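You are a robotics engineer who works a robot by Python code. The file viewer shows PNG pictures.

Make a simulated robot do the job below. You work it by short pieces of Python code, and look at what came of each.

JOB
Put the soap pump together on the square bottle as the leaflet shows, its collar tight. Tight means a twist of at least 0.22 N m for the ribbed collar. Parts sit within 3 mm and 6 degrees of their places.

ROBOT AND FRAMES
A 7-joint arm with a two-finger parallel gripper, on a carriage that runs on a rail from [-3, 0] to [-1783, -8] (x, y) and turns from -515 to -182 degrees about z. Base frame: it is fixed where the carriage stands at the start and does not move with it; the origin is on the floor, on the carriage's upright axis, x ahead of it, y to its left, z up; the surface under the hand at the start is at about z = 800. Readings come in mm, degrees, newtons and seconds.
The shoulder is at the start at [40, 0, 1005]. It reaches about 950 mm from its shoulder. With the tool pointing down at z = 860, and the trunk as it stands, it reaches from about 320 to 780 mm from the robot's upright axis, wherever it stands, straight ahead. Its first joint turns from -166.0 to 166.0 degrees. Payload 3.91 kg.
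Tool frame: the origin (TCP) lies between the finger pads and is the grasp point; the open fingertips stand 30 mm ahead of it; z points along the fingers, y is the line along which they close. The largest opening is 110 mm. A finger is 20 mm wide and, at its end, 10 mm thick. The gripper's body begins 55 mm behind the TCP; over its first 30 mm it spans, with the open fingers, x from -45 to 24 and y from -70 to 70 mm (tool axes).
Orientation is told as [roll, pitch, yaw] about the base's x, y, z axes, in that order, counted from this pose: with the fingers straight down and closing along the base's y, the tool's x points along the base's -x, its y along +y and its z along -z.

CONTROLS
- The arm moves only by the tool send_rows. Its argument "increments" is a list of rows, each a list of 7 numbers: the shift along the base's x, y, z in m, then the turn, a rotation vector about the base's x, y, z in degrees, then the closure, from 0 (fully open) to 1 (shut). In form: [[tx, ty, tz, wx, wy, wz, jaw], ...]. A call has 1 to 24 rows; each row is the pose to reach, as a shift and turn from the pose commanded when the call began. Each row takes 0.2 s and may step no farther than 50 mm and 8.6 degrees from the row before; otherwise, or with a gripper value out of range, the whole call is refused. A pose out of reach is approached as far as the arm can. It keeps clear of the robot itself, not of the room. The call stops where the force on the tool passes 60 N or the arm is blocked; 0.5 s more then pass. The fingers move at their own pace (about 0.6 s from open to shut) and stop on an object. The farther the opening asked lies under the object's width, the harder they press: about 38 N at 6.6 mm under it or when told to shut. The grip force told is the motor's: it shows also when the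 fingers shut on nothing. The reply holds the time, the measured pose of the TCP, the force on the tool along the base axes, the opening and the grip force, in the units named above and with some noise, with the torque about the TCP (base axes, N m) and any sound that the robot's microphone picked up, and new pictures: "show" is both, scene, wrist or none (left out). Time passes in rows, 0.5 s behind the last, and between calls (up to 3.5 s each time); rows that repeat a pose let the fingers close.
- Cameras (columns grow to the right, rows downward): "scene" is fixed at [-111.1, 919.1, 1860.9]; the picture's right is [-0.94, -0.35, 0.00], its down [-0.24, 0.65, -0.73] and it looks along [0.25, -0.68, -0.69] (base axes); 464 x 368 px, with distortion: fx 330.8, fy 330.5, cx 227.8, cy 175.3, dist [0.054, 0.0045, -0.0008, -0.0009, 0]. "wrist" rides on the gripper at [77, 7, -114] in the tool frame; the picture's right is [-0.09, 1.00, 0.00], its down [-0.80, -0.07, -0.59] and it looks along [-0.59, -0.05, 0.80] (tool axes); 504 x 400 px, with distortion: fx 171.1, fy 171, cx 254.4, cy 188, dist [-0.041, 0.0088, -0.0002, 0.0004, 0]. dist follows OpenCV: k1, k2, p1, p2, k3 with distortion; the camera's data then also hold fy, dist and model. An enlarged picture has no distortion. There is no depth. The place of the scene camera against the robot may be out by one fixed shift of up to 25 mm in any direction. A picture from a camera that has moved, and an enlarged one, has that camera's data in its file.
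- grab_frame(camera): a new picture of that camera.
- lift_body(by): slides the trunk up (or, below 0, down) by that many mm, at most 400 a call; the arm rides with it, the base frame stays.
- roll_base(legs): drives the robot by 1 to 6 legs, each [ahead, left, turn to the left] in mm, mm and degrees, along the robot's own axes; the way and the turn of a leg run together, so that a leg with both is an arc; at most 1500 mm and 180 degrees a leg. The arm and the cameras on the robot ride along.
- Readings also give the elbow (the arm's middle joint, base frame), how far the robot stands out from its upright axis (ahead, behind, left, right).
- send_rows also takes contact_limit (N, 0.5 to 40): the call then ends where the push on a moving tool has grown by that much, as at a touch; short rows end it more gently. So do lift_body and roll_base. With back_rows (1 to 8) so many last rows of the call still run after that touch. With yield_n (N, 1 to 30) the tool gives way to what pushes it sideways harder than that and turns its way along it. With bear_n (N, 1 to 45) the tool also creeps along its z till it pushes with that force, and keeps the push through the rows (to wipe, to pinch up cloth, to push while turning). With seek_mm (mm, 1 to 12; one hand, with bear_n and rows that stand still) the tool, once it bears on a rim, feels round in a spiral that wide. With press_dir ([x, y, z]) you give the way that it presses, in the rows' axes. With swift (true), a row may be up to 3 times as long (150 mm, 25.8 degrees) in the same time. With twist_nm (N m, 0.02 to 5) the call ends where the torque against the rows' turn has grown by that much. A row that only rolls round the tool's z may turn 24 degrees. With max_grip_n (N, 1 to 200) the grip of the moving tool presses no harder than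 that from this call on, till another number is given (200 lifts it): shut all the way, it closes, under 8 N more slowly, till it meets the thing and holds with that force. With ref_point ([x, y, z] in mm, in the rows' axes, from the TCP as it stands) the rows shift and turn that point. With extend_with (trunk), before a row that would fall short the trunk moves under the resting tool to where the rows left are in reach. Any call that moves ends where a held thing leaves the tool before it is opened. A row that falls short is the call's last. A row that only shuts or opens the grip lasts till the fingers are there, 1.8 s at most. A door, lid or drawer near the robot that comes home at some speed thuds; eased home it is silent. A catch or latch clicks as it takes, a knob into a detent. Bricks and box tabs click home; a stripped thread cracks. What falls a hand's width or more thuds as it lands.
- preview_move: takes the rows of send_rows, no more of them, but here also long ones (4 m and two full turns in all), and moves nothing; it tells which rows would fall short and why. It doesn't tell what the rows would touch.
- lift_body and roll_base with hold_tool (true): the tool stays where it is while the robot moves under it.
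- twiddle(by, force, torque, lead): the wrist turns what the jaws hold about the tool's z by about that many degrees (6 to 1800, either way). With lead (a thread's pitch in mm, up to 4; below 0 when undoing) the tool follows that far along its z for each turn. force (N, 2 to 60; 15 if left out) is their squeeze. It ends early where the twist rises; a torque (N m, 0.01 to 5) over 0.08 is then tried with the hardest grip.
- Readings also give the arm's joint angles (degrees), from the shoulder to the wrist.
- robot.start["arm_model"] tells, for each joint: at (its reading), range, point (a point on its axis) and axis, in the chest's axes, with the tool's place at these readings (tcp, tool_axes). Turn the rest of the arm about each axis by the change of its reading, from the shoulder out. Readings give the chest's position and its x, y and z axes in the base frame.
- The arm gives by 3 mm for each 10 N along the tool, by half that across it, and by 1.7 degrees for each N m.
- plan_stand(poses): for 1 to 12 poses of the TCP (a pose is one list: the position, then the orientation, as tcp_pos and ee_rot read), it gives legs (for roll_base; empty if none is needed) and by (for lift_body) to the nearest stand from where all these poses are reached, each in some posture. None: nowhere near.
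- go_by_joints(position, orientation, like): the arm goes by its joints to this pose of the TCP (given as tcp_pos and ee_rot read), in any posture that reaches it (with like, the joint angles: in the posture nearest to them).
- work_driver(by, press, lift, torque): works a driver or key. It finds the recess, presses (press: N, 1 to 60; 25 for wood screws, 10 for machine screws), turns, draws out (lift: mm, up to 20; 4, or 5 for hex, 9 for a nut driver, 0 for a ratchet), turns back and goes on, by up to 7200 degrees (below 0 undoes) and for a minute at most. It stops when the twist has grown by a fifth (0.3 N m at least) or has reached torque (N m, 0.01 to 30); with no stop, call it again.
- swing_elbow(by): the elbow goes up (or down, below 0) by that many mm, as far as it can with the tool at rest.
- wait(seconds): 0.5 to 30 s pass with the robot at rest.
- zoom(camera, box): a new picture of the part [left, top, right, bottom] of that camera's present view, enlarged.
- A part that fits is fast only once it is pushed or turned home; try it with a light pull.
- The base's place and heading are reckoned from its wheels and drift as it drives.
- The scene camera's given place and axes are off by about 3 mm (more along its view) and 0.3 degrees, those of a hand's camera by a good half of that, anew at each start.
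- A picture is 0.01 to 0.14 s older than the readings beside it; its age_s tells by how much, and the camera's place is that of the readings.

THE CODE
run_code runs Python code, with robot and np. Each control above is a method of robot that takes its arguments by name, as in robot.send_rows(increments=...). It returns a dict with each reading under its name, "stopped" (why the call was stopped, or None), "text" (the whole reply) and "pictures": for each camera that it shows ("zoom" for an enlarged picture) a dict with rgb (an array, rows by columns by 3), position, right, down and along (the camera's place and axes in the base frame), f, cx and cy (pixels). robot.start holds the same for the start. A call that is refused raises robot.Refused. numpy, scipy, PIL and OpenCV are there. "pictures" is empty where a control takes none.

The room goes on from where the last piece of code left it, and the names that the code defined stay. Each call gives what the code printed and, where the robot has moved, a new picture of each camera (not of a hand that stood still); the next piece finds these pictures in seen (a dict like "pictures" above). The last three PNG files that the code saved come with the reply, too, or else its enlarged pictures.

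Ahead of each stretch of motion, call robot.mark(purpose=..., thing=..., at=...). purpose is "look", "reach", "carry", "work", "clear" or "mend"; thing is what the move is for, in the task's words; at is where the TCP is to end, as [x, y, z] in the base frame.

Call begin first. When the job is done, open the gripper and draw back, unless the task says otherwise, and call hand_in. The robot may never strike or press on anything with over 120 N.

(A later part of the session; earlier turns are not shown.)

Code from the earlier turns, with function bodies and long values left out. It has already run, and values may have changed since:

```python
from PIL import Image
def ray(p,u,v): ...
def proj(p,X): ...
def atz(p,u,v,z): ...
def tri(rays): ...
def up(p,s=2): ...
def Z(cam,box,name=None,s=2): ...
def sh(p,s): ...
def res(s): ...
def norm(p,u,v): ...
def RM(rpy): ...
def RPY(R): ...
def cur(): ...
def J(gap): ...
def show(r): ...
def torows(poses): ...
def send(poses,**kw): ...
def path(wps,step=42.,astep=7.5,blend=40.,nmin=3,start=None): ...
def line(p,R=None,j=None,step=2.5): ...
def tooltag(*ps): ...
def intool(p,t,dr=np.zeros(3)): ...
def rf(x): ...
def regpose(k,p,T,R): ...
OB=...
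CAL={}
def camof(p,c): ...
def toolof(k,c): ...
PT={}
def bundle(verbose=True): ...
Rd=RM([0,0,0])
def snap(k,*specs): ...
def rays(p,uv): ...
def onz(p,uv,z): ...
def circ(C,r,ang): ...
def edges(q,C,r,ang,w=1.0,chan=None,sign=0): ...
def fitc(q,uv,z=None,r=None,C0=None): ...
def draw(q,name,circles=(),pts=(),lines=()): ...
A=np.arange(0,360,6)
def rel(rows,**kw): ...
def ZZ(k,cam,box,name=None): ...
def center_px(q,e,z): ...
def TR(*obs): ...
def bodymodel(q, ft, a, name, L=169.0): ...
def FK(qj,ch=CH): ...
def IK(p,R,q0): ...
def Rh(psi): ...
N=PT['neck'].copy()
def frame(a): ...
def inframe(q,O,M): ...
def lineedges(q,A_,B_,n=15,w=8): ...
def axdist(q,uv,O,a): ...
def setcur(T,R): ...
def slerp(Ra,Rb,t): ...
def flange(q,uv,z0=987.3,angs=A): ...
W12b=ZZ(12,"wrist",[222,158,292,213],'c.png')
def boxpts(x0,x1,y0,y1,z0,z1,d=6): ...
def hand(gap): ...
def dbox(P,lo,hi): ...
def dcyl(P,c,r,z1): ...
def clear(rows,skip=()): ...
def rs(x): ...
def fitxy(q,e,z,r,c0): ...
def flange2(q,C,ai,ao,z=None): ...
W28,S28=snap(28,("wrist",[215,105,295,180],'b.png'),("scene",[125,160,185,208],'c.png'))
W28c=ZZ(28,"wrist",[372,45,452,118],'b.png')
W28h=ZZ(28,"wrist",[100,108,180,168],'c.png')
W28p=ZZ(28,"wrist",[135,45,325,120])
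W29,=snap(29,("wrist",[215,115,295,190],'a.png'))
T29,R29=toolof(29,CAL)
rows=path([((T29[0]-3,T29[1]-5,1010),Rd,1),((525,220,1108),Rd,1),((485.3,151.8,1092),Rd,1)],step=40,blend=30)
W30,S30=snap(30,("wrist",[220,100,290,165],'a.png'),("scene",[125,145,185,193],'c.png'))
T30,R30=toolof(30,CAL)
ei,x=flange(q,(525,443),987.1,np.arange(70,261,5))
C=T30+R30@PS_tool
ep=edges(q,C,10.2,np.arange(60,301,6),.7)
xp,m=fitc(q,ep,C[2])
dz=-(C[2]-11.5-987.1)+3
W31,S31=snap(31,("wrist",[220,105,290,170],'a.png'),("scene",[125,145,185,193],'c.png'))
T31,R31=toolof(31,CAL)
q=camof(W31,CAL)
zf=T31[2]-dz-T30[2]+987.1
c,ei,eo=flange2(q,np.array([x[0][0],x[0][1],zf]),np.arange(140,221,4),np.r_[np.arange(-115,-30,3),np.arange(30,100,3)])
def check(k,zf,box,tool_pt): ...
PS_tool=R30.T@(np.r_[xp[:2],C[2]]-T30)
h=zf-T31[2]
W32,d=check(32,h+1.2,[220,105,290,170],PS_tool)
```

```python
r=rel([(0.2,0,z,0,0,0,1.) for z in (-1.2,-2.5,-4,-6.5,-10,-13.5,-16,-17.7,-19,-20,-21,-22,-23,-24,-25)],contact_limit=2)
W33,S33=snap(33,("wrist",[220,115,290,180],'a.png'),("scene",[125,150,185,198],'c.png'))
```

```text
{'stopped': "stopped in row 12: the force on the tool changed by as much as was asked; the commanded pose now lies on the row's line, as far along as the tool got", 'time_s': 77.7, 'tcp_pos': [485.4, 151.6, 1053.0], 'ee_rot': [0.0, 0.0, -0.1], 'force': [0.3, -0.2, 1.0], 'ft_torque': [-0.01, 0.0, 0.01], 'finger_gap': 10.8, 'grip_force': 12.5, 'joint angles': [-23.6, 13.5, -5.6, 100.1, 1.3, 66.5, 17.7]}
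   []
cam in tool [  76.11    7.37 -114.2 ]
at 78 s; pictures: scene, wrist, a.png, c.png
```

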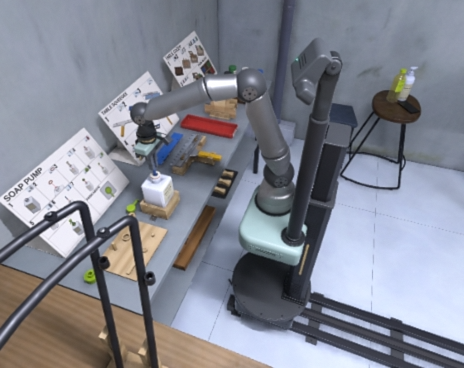

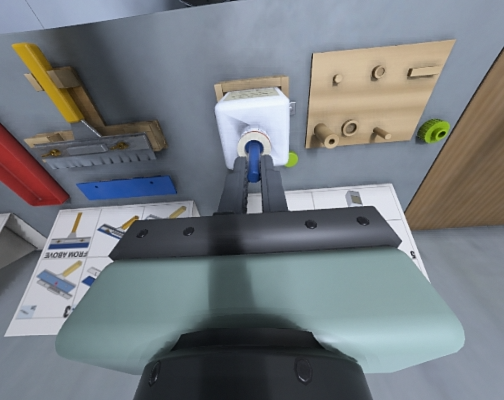

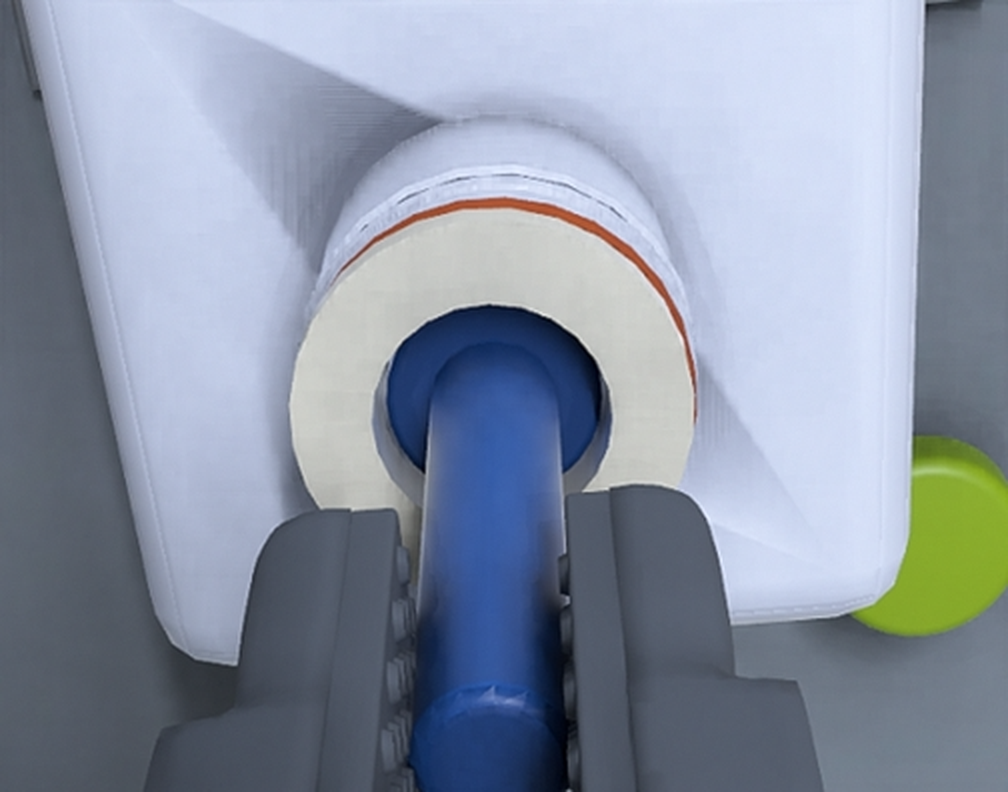

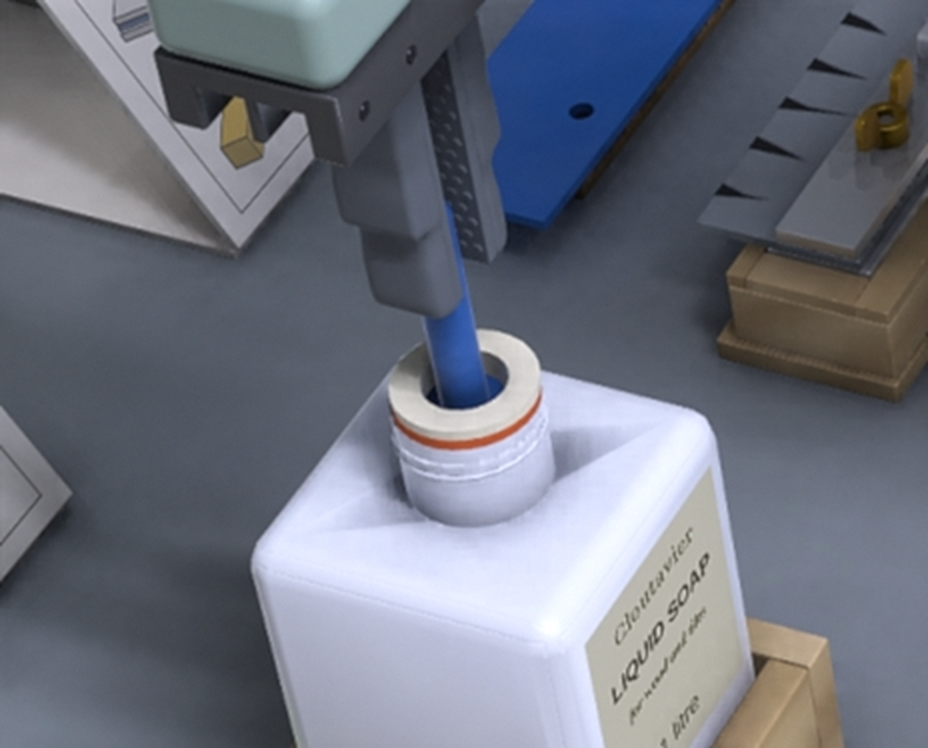

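```python
q=camof(W28c,CAL)
C=atz(q,645,416,834.3);eh=edges(q,C,6.8,A,1.0,[0,1,0],1);uv,x,m=center_px(q,eh,834.3);print('hole',x,m)
OB['collar'].append((W28c,*uv));OB['blue'].append((W28,472.5,585));OB['head'].append((W28h,612,440))
q2=camof(W28p,CAL);Image.fromarray(W28p['rgb']).save('b.png')
bundle(False);print(PT['collar'],PT['head'],CAL['dp'][28],CAL['wt'],CAL['tip'],PT['neck'])
q=camof(W28c,CAL);CO=PT['collar']
for z in(823,824,825):
    e=edges(q,np.r_[CO[:2],z],22,A,1.5,[0,1,0],-1);print(z,fitc(q,e,z))
draw(q,'a.png',circles=[(CO,6.8),(CO,11),(np.r_[CO[:2],823.5],22),(np.r_[CO[:2],802.5],22)])
q=camof(W12b,CAL)
for uv in((510,562),(505,610),(512,657),(522,707)):
    o,d=ray(q,*uv);oc=o[:2]-N[:2];aa=d[:2]@d[:2];bb=2*oc@d[:2];cc=oc@oc-19**2;t=(-bb-np.sqrt(bb*bb-4*aa*cc))/2/aa;print((o+d*t))
```

```text
hole [550.68 525.16   6.77] 0.01573703402124993
[550.99 524.98 834.36] [584.74 221.54 832.32] [ 0.16 -0.28 -0.05  0.03  0.01 -0.06] [  77.94    7.15 -113.09] 27.9890580866381 [487.   152.2  982.05]
823 (array([550.98, 525.25,  22.6 ]), np.float64(0.03003283306861526))
824 (array([550.85, 524.42,  22.48]), np.float64(0.02841824668553805))
825 (array([550.72, 523.65,  22.34]), np.float64(0.03767372659386936))
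[487.36 133.32 979.53]
[486.76 133.31 975.74]
[486.9  133.31 971.84]
[487.21 133.31 967.55]
at 78 s; pictures: b.png, a.png
```

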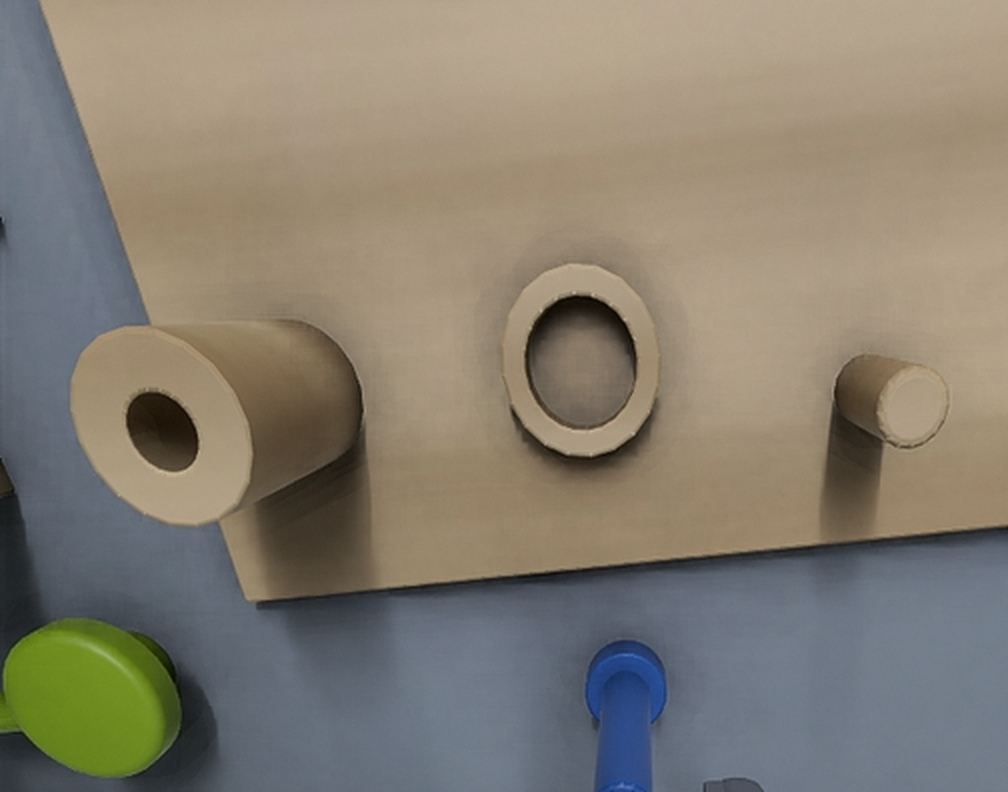

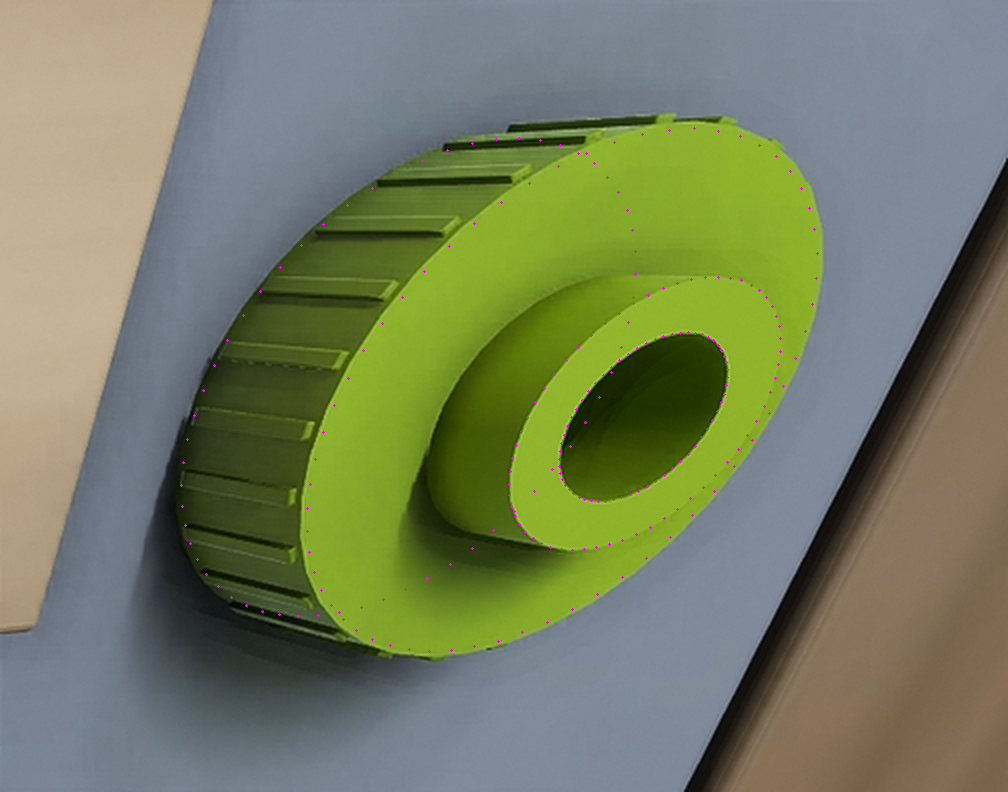

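```python
robot.mark(purpose="clear",thing="blue piston",at=[486,153,1090])
r=rel([(0,0,0,0,0,0,J(22))])
W34,S34=snap(34,("wrist",[220,120,290,190],'a.png'),("scene",[125,150,185,198],None))
T34,R34=toolof(34,CAL);setcur(T34,Rd)
robot.mark(purpose="reach",thing="ribbed collar",at=[float(CO[0]),float(CO[1]),836])
rows=path([(T34+[0,0,45],Rd,J(24)),((510,270,1090),Rd,J(45)),((CO[0],CO[1]-10,950),Rd,J(60)),((CO[0],CO[1],872),Rd,J(60))],step=44,blend=20)
print([tuple(p.round(0)) for p,_,_ in rows[:5]]);clear(rows[2:],skip=('piston','spring'))
r=send(rows)
W35,S35=snap(35,("wrist",[205,110,305,190],'b.png'),("scene",[125,150,185,198],'c.png'))
T35,R35=toolof(35,CAL);print(T35,RPY(R35))
```

```text
{'stopped': None, 'time_s': 78.3, 'tcp_pos': [485.4, 151.6, 1053.0], 'ee_rot': [0.0, 0.0, -0.1], 'force': [0.3, 0.1, 0.4], 'ft_torque': [-0.01, 0.02, -0.01], 'finger_gap': 22.1, 'grip_force': 0.0, 'joint angles': [-23.6, 13.5, -5.6, 100.1, 1.3, 66.5, 17.7]}
   []
cam in tool [  76.21    7.37 -114.1 ]
[(np.float64(486.0), np.float64(152.0), np.float64(1066.0)), (np.float64(487.0), np.float64(161.0), np.float64(1095.0)), (np.float64(496.0), np.float64(203.0), np.float64(1094.0)), (np.float64(505.0), np.float64(245.0), np.float64(1092.0)), (np.float64(513.0), np.float64(286.0), np.float64(1081.0))]
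near: {}
{'stopped': None, 'time_s': 81.5, 'tcp_pos': [551.5, 527.2, 869.4], 'ee_rot': [0.1, -0.1, -0.2], 'force': [1.1, -0.3, -0.1], 'ft_torque': [-0.01, 0.0, -0.01], 'finger_gap': 59.8, 'grip_force': 0.1, 'joint angles': [-45.8, 70.8, 0.5, 28.3, -0.6, 80.8, 46.2]}
   []
cam in tool [  76.52    5.73 -115.02]
[551.65 526.66 869.77] [ 0.04 -0.11 -0.19]
at 82 s; pictures: scene, wrist, a.png, b.png, c.png
```

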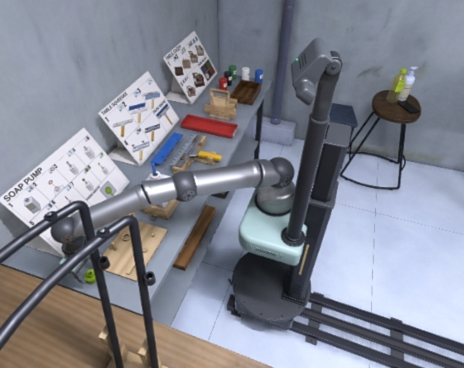

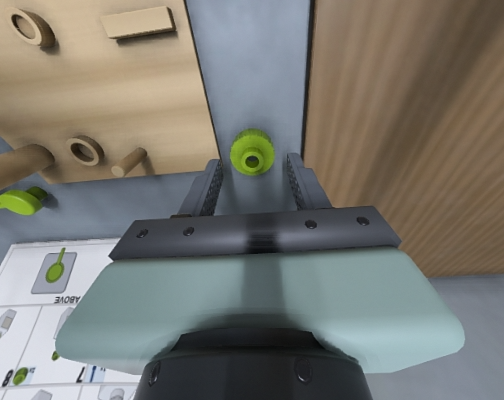

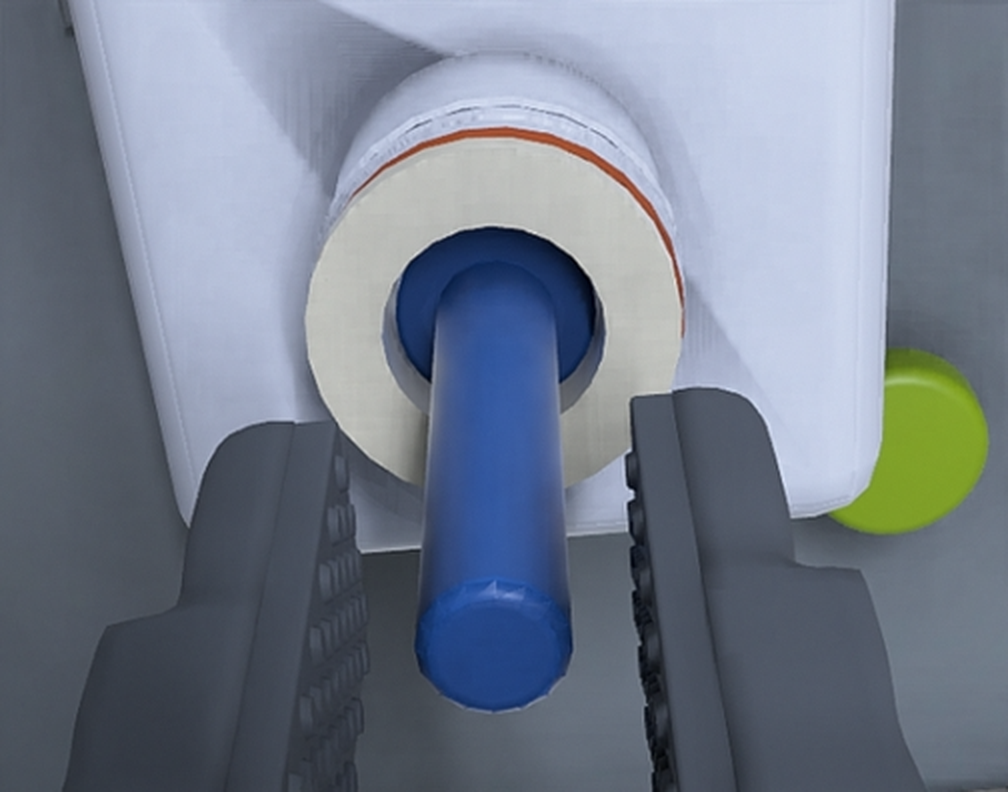

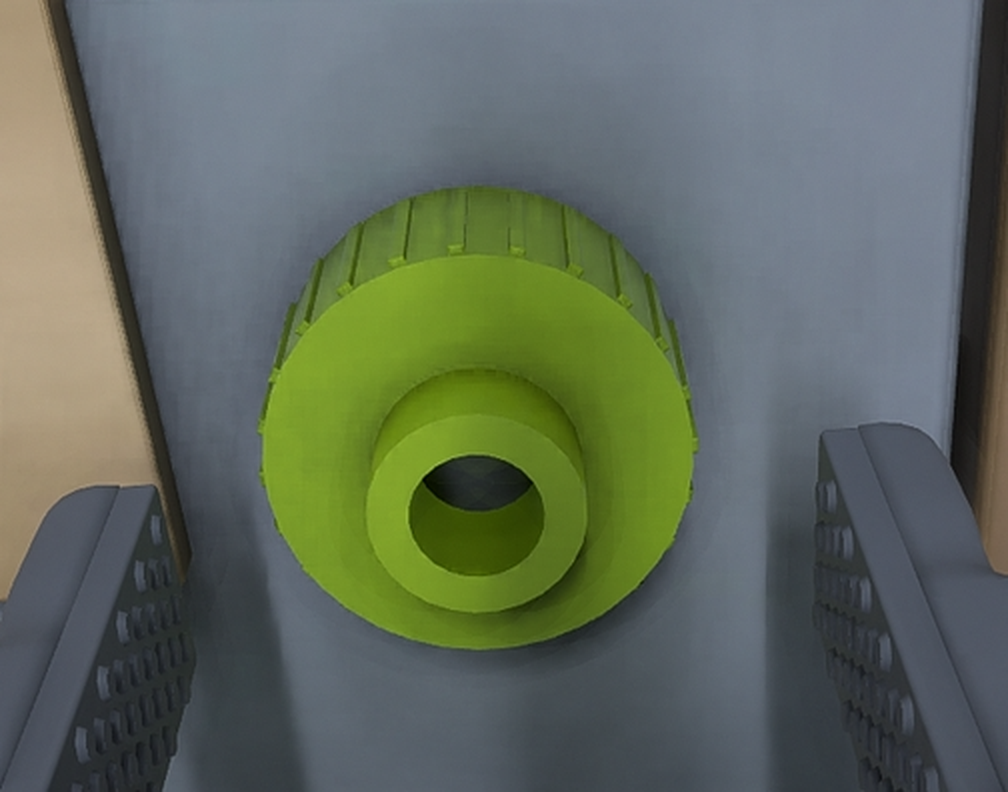

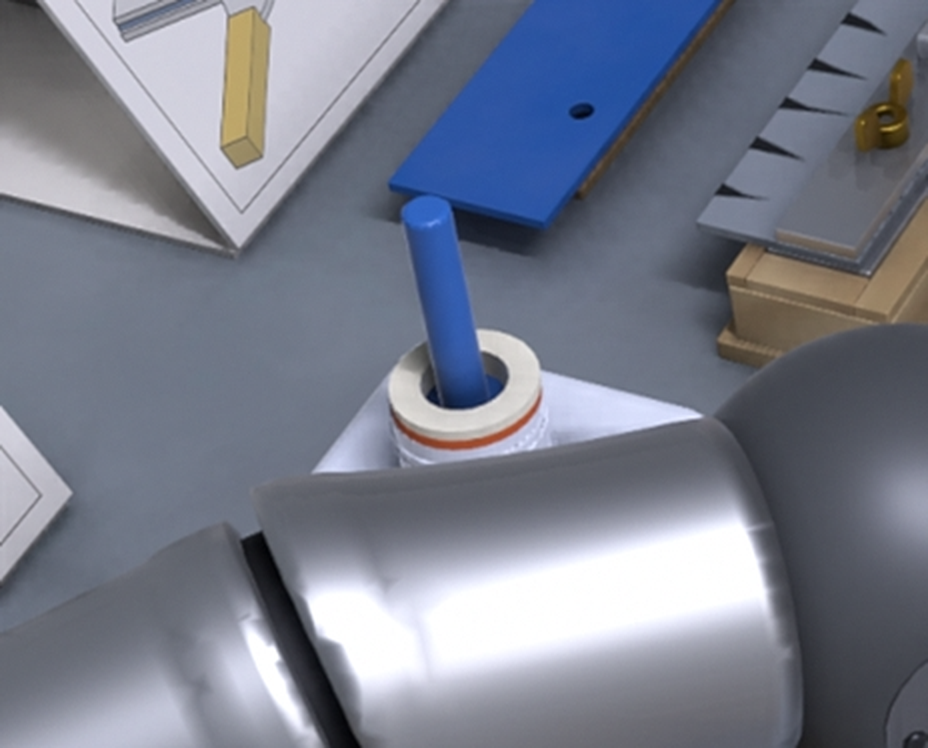

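```python
q=camof(W35,CAL)
C=atz(q,476,515,834.3);eh=edges(q,C,6.8,A,.8,[0,1,0],1);xh,m=fitc(q,eh,834.3);print('hole',xh,m)
e=edges(q,np.r_[xh[:2],823.4],22.5,np.arange(-70,71,5),1.,[-0,1,-1],-1);e2=edges(q,np.r_[xh[:2],823.4],22.5,np.arange(130,231,5),.8,[0,1,0],-1);print(fitc(q,np.r_[e,e2],823.4))
setcur(T35,Rd)
Pc=np.r_[xh[:2],839.3]
rows=[(Pc+[0,.5,25],Rd,J(56)),(Pc+[0,0,15],Rd,J(53)),(Pc+[0,0,6],Rd,J(53)),(Pc+[0,0,1],Rd,J(53)),(Pc,Rd,J(53))]
r=send(rows,max_grip_n=20)
W36,=snap(36,("wrist",[205,120,305,200],'a.png'));T36,R36=toolof(36,CAL);q=camof(W36,CAL)
zb=T36[2]-5.0;C=np.r_[T36[:2],zb];eh=edges(q,C,6.8,A,2,[0,1,0],1);xh,m=fitc(q,eh,zb);eh=edges(q,np.r_[xh[:2],zb],6.8,A,.7,[0,1,0],1);xh,m=fitc(q,eh,zb);print(xh,T36,R36.T@(np.r_[xh[:2],zb]-T36),fitc(q,eh,r=6.77,C0=C))
```

```text
hole [551.77 524.86   6.75] 0.012482314412443962
(array([551.7 , 524.89,  22.47]), np.float64(0.03459496380752647))
{'stopped': None, 'time_s': 83.1, 'tcp_pos': [551.6, 523.3, 839.5], 'ee_rot': [0.0, -0.1, -0.2], 'force': [0.1, -0.2, 1.0], 'ft_torque': [0.0, 0.01, -0.01], 'finger_gap': 53.7, 'grip_force': 0.0, 'joint angles': [-45.6, 71.4, 0.5, 31.7, -0.6, 76.9, 46.1]}
   []
cam in tool [  76.72    6.83 -116.43]
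[550.29 524.2    6.68] [551.61 523.34 840.55] [1.33 0.86 5.  ] (array([551.34, 524.11, 833.93]), np.float64(0.017777542290621007))
at 83 s; pictures: scene, wrist, a.png
```

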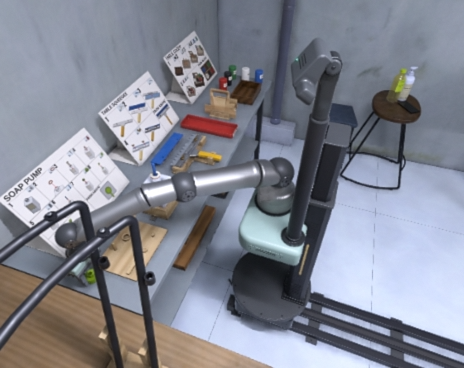

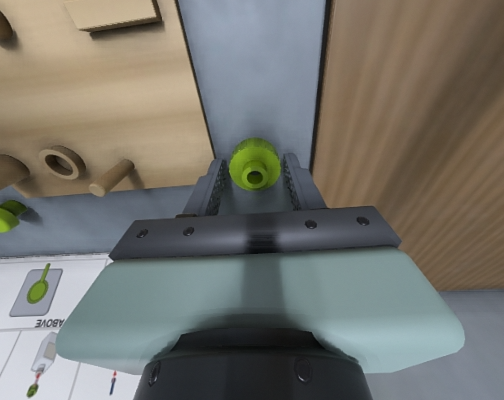

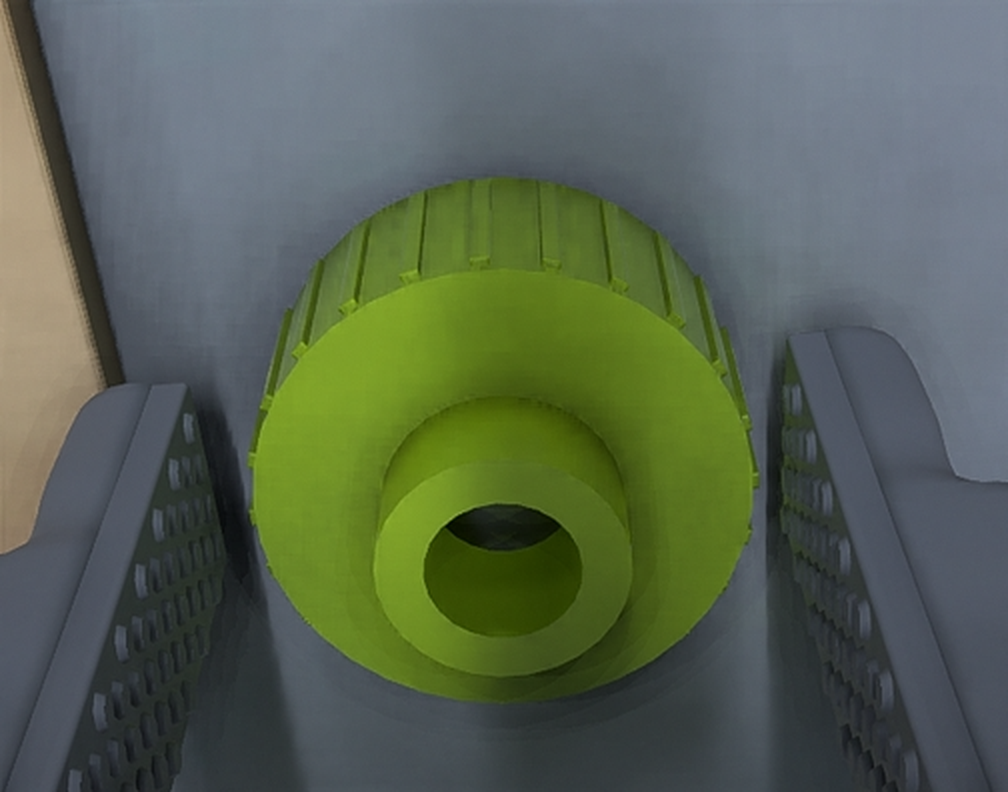

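```python
r=rel([(-0.5,0.8,-1.2,0,0,0,J(49)),(-0.5,0.8,-1.2,0,0,0,1.),(-0.5,0.8,-1.2,0,0,0,1.),(-0.5,0.8,-1.2,0,0,0,1.)],max_grip_n=20)
W37,=snap(37,("wrist",[205,120,305,200],'a.png'));T37,R37=toolof(37,CAL);q=camof(W37,CAL)
C=np.r_[T37[:2],T37[2]-5];eh=edges(q,C,6.8,A,1.5,[0,1,0],1);xh,m=fitc(q,eh,r=6.75,C0=C);eh=edges(q,xh,6.75,A,.6,[0,1,0],1);xh,m=fitc(q,eh,r=6.75,C0=xh);print('collar top in tool',R37.T@(xh-T37),m)
CO_tool=R37.T@(xh-T37)
q=camof(W34,CAL);ei,x=flange(q,(495,332),987.1,np.arange(60,301,5));print('bore',x)
zt=T34[2]-8.55-0.6;C=atz(q,494,650,zt);et=edges(q,C,6,np.arange(-100,101,8),.7);print('stem top',fitc(q,et,zt),zt)
qs=camof(S35,CAL);print('scene',atz(qs,427.5,212,1044.4),flange(qs,(465,379),987.1,np.r_[np.arange(60,250,5)])[1])
draw(q,'b.png',pts=[ei,et])
```

```text
{'stopped': None, 'time_s': 84.4, 'tcp_pos': [549.0, 523.9, 840.7], 'ee_rot': [0.0, -0.1, -0.2], 'force': [0.1, 0.4, -0.8], 'ft_torque': [-0.03, -0.01, 0.0], 'finger_gap': 43.2, 'grip_force': 18.5, 'joint angles': [-45.7, 71.2, 0.5, 32.3, -0.6, 76.5, 46.2]}
   []
cam in tool [  74.23    7.04 -114.23]
collar top in tool [-0.63 -0.02  5.72] 0.01832201450446158
bore (array([486.1 , 151.79,  11.05]), np.float64(0.025460414368311035))
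stem top (array([486.19, 151.91,   5.98]), np.float64(0.03210689925442356)) 1043.7308547765956
scene [ 484.95  153.39 1044.4 ] (array([486.22, 151.14,  10.8 ]), np.float64(0.014843961385299309))
at 84 s; pictures: scene, wrist, a.png, b.png
```

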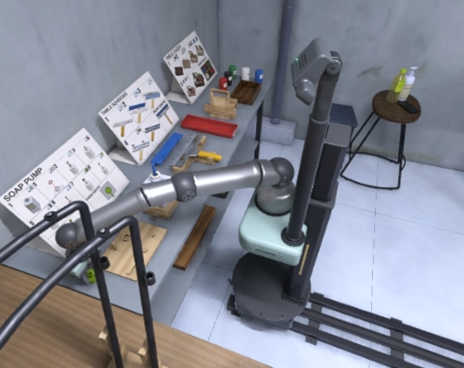

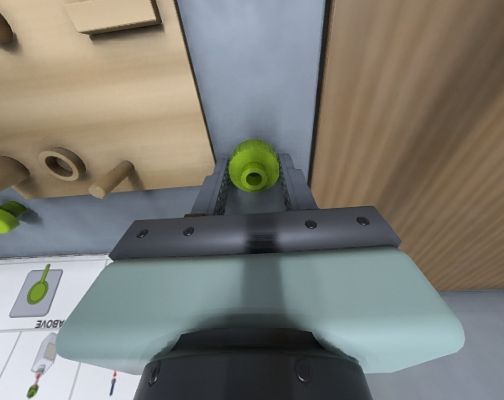

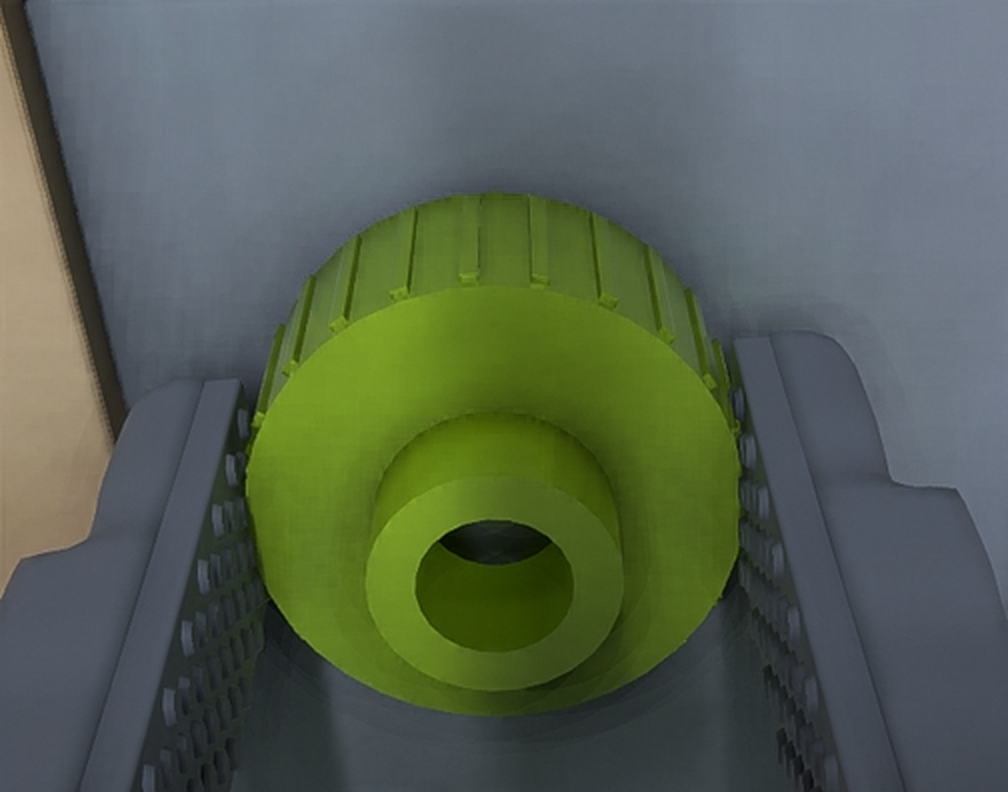

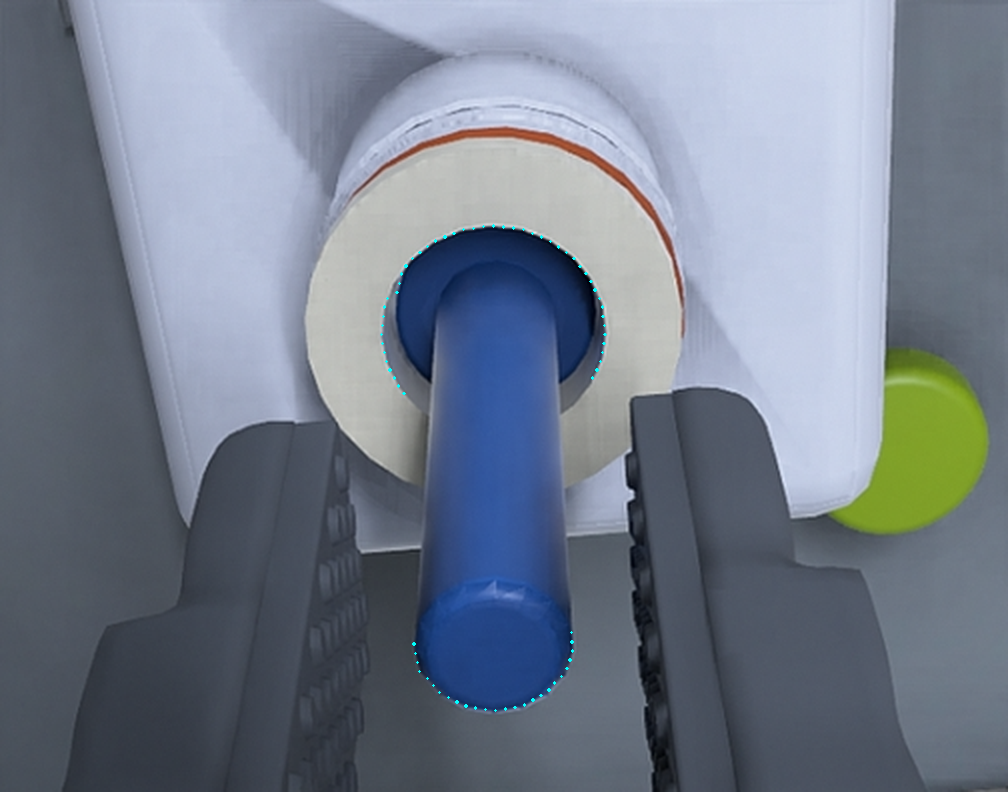

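```python
robot.mark(purpose="carry",thing="ribbed collar",at=[485.5,152,1015])
setcur(T37,Rd)
rows=path([((T37[0]-3,T37[1]-8,930),Rd,1),((505,280,1108),Rd,1),((485.3,152,1106),Rd,1)],step=40,blend=35)
e=np.array([485.3,152,1106.]);rows[-1]=(e+[0.5,4,0],Rd,1.);rows+=[(e+[0,0,-4],Rd,1.),(e+[0,0,-10],Rd,1.)]
print([tuple(map(float,p.round(0))) for p,_,_ in rows])
r=send(rows)
W38,S38=snap(38,("wrist",[215,105,295,180],'a.png'),("scene",[120,140,180,190],'c.png'))
T38,R38=toolof(38,CAL);print(T38,RPY(R38))
```

```text
[(550.0, 523.0, 853.0), (549.0, 520.0, 882.0), (547.0, 513.0, 920.0), (542.0, 489.0, 951.0), (537.0, 457.0, 974.0), (531.0, 426.0, 998.0), (526.0, 395.0, 1022.0), (520.0, 363.0, 1045.0), (514.0, 332.0, 1069.0), (509.0, 300.0, 1092.0), (503.0, 264.0, 1106.0), (497.0, 225.0, 1107.0), (491.0, 186.0, 1107.0), (487.0, 161.0, 1106.0), (486.0, 156.0, 1106.0), (485.0, 152.0, 1102.0), (485.0, 152.0, 1096.0)]
{'stopped': None, 'time_s': 88.1, 'tcp_pos': [484.1, 152.2, 1095.4], 'ee_rot': [0.1, -0.1, -0.2], 'force': [0.6, -0.2, -0.2], 'ft_torque': [0.01, 0.02, -0.01], 'finger_gap': 43.2, 'grip_force': 18.1, 'joint angles': [-22.4, 11.6, -4.2, 95.5, 0.8, 72.8, 18.2]}
   []
cam in tool [  75.52    6.84 -114.62]
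[ 484.72  152.18 1095.56] [ 0.03 -0.09 -0.24]
at 88 s; pictures: scene, wrist, a.png, c.png
```

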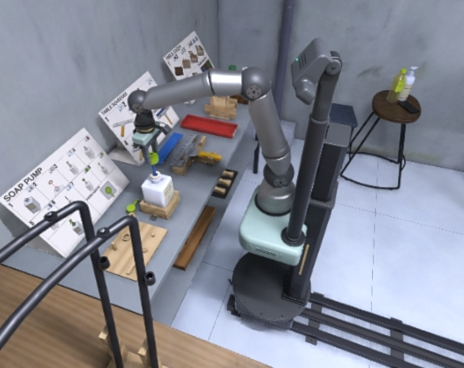

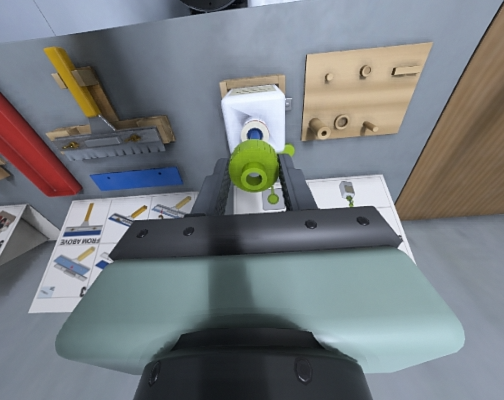

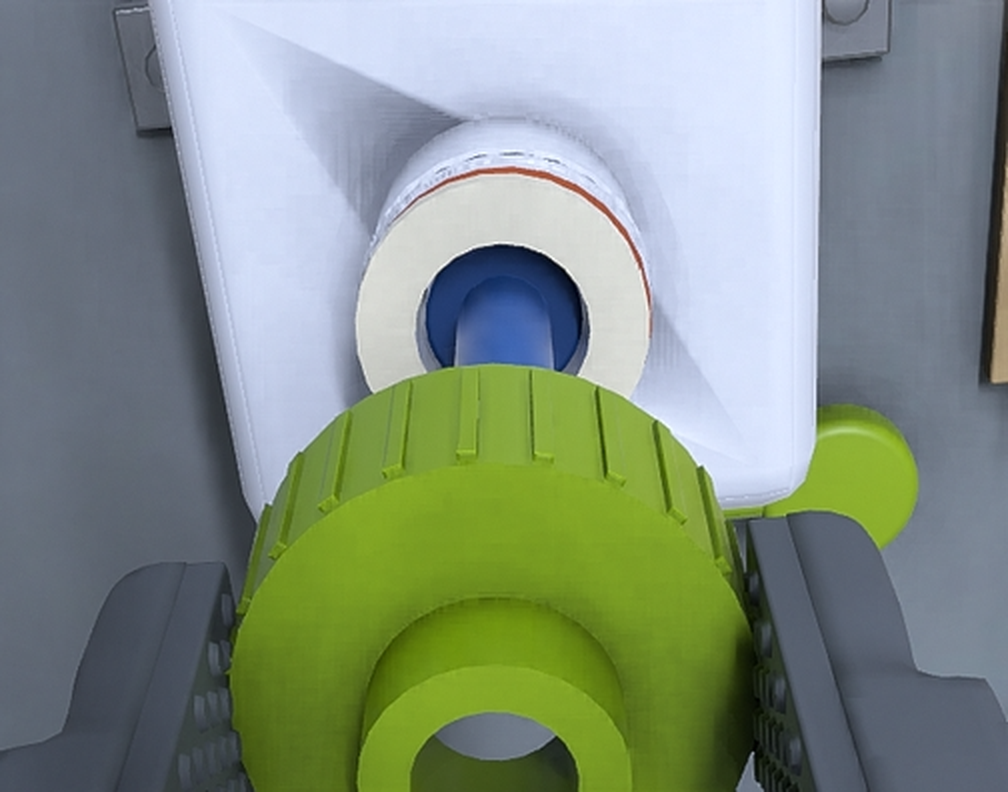

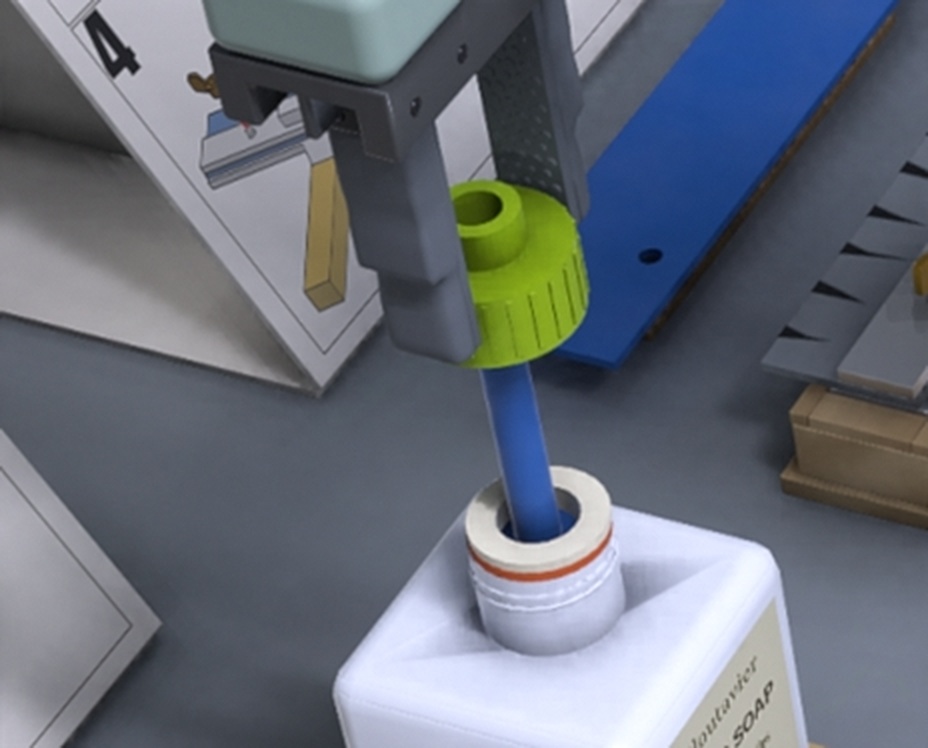

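```python
q=camof(W38,CAL)
ei,x=flange(q,(503,322),987.1,np.arange(75,286,5));print('bore',x)
P=T38+R38@(CO_tool+[0,0,14]);d=x[0][:2]-P[:2];print(P,d)
hf=987.1-T38[2]
r=rel([(d[0]*.5,d[1]*.5,-4,0,0,0,1.),(d[0],d[1],-11,0,0,0,1.),(d[0],d[1],-19,0,0,0,1.),(d[0],d[1],-24,0,0,0,1.),(d[0],d[1],-26,0,0,0,1.)])
def check2(k,h,box,tool_pt,ai,ao):
    W,=snap(k,("wrist",box,None));T,R=toolof(k,CAL);q=camof(W,CAL);zf=T[2]+h
    c=(T+R@tool_pt)[:2]
    for it in range(3): c,ei,eo=flange2(q,np.r_[c,zf],ai,ao)
    P=T+R@tool_pt;print('bore',c,zf,'part',P,'d',c-P[:2],RPY(R))
    draw(q,'a.png',pts=[ei,eo],circles=[(np.r_[c,zf],11),(np.r_[c,zf],18.6)]);return W,c-P[:2]
W39,d=check2(39,hf+26,[215,105,295,180],CO_tool+[0,0,14],np.arange(125,236,4),np.r_[np.arange(-115,-92,3),np.arange(85,100,3)])
S39=ZZ(39,"scene",[120,145,180,195],'c.png')
```

```text
bore (array([485.46, 153.08,  10.98]), np.float64(0.026045180250456212))
[ 485.38  152.16 1075.84] [0.08 0.91]
{'stopped': None, 'time_s': 89.4, 'tcp_pos': [483.9, 153.8, 1069.1], 'ee_rot': [0.1, -0.1, -0.2], 'force': [0.6, 0.9, 0.1], 'ft_torque': [0.03, 0.02, -0.01], 'finger_gap': 43.2, 'grip_force': 18.7, 'joint angles': [-22.4, 12.7, -4.0, 98.4, 0.9, 68.8, 18.4]}
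   []
cam in tool [  76.12    5.23 -113.32]
bore [485.23 152.22] 986.1658419985298 part [ 484.92  153.01 1048.91] d [ 0.32 -0.79] [ 0.04 -0.11 -0.18]
at 89 s; pictures: scene, wrist, a.png, c.png
```

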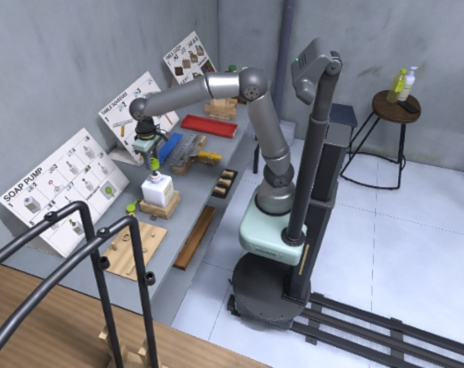

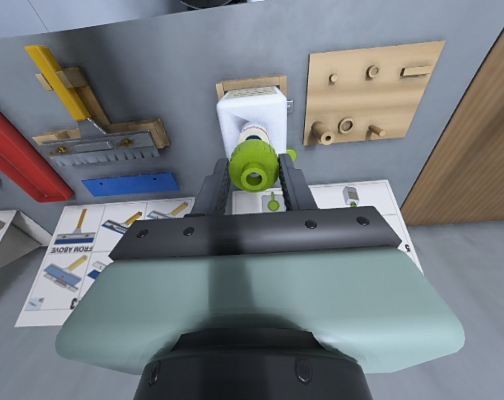

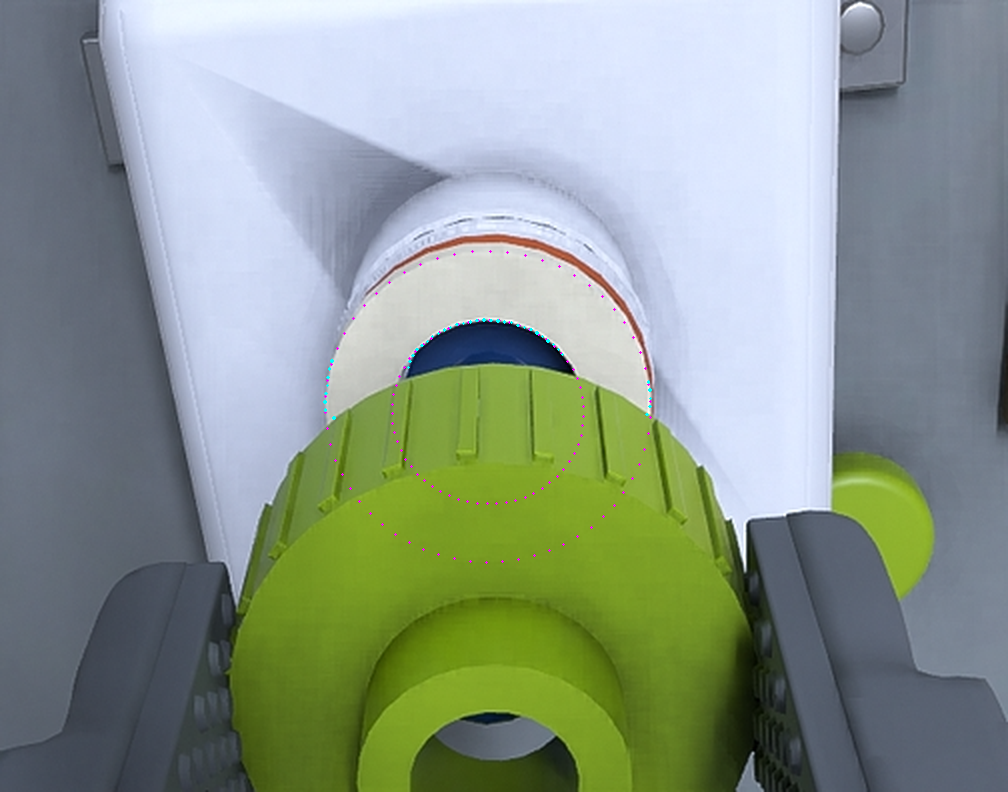

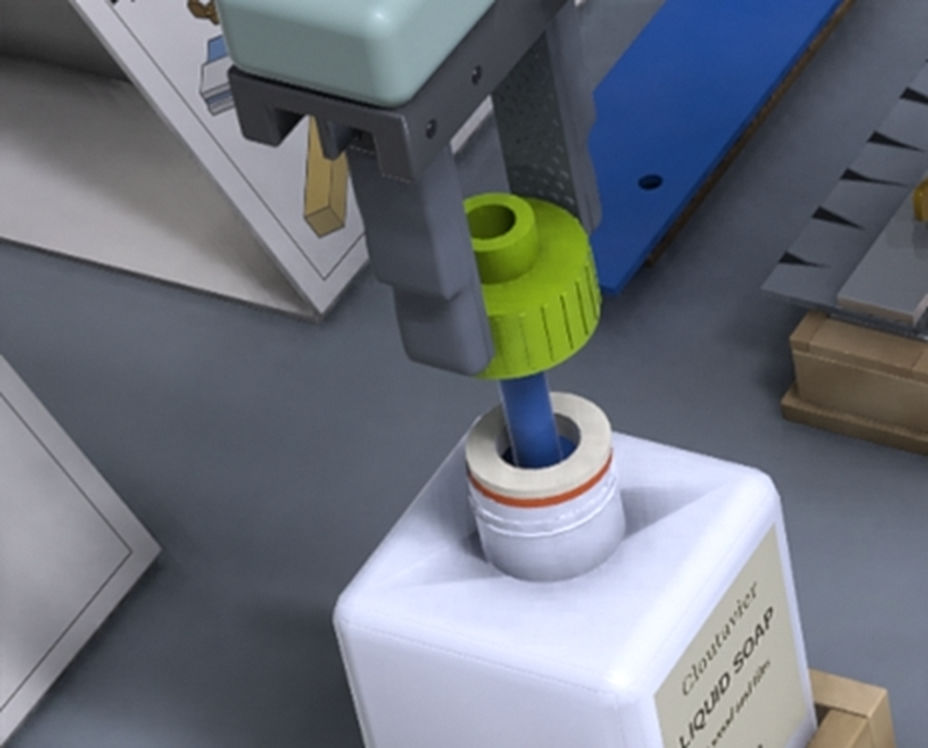

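```python
zs=(-1.5,-3,-4.5,-6,-8,-12,-17,-22,-27,-32,-37,-41,-43.5,-45.5,-47.5,-49,-50.5,-52,-53,-54,-55,-56,-57,-58)
r=rel([(0.3*min(1,(i+1)/2),-0.65*min(1,(i+1)/2),z,0,0,0,1.) for i,z in enumerate(zs)],contact_limit=3)
W40,S40=snap(40,("wrist",[205,110,305,195],'a.png'),("scene",[125,152,185,200],'c.png'))
print(toolof(40,CAL)[0])
```

```text
{'stopped': "stopped in row 24: the force on the tool changed by as much as was asked; the commanded pose now lies on the row's line, as far along as the tool got", 'time_s': 94.7, 'tcp_pos': [485.0, 152.2, 1013.5], 'ee_rot': [0.0, -0.1, -0.2], 'force': [-0.2, -0.5, -0.2], 'ft_torque': [-0.09, 0.01, -0.01], 'finger_gap': 43.2, 'grip_force': 18.3, 'joint angles': [-22.1, 15.4, -3.8, 103.9, 1.1, 60.7, 18.1]}
   []
cam in tool [  75.72    6.54 -115.43]
[ 485.55  152.1  1014.08]
at 95 s; pictures: scene, wrist, a.png, c.png
```

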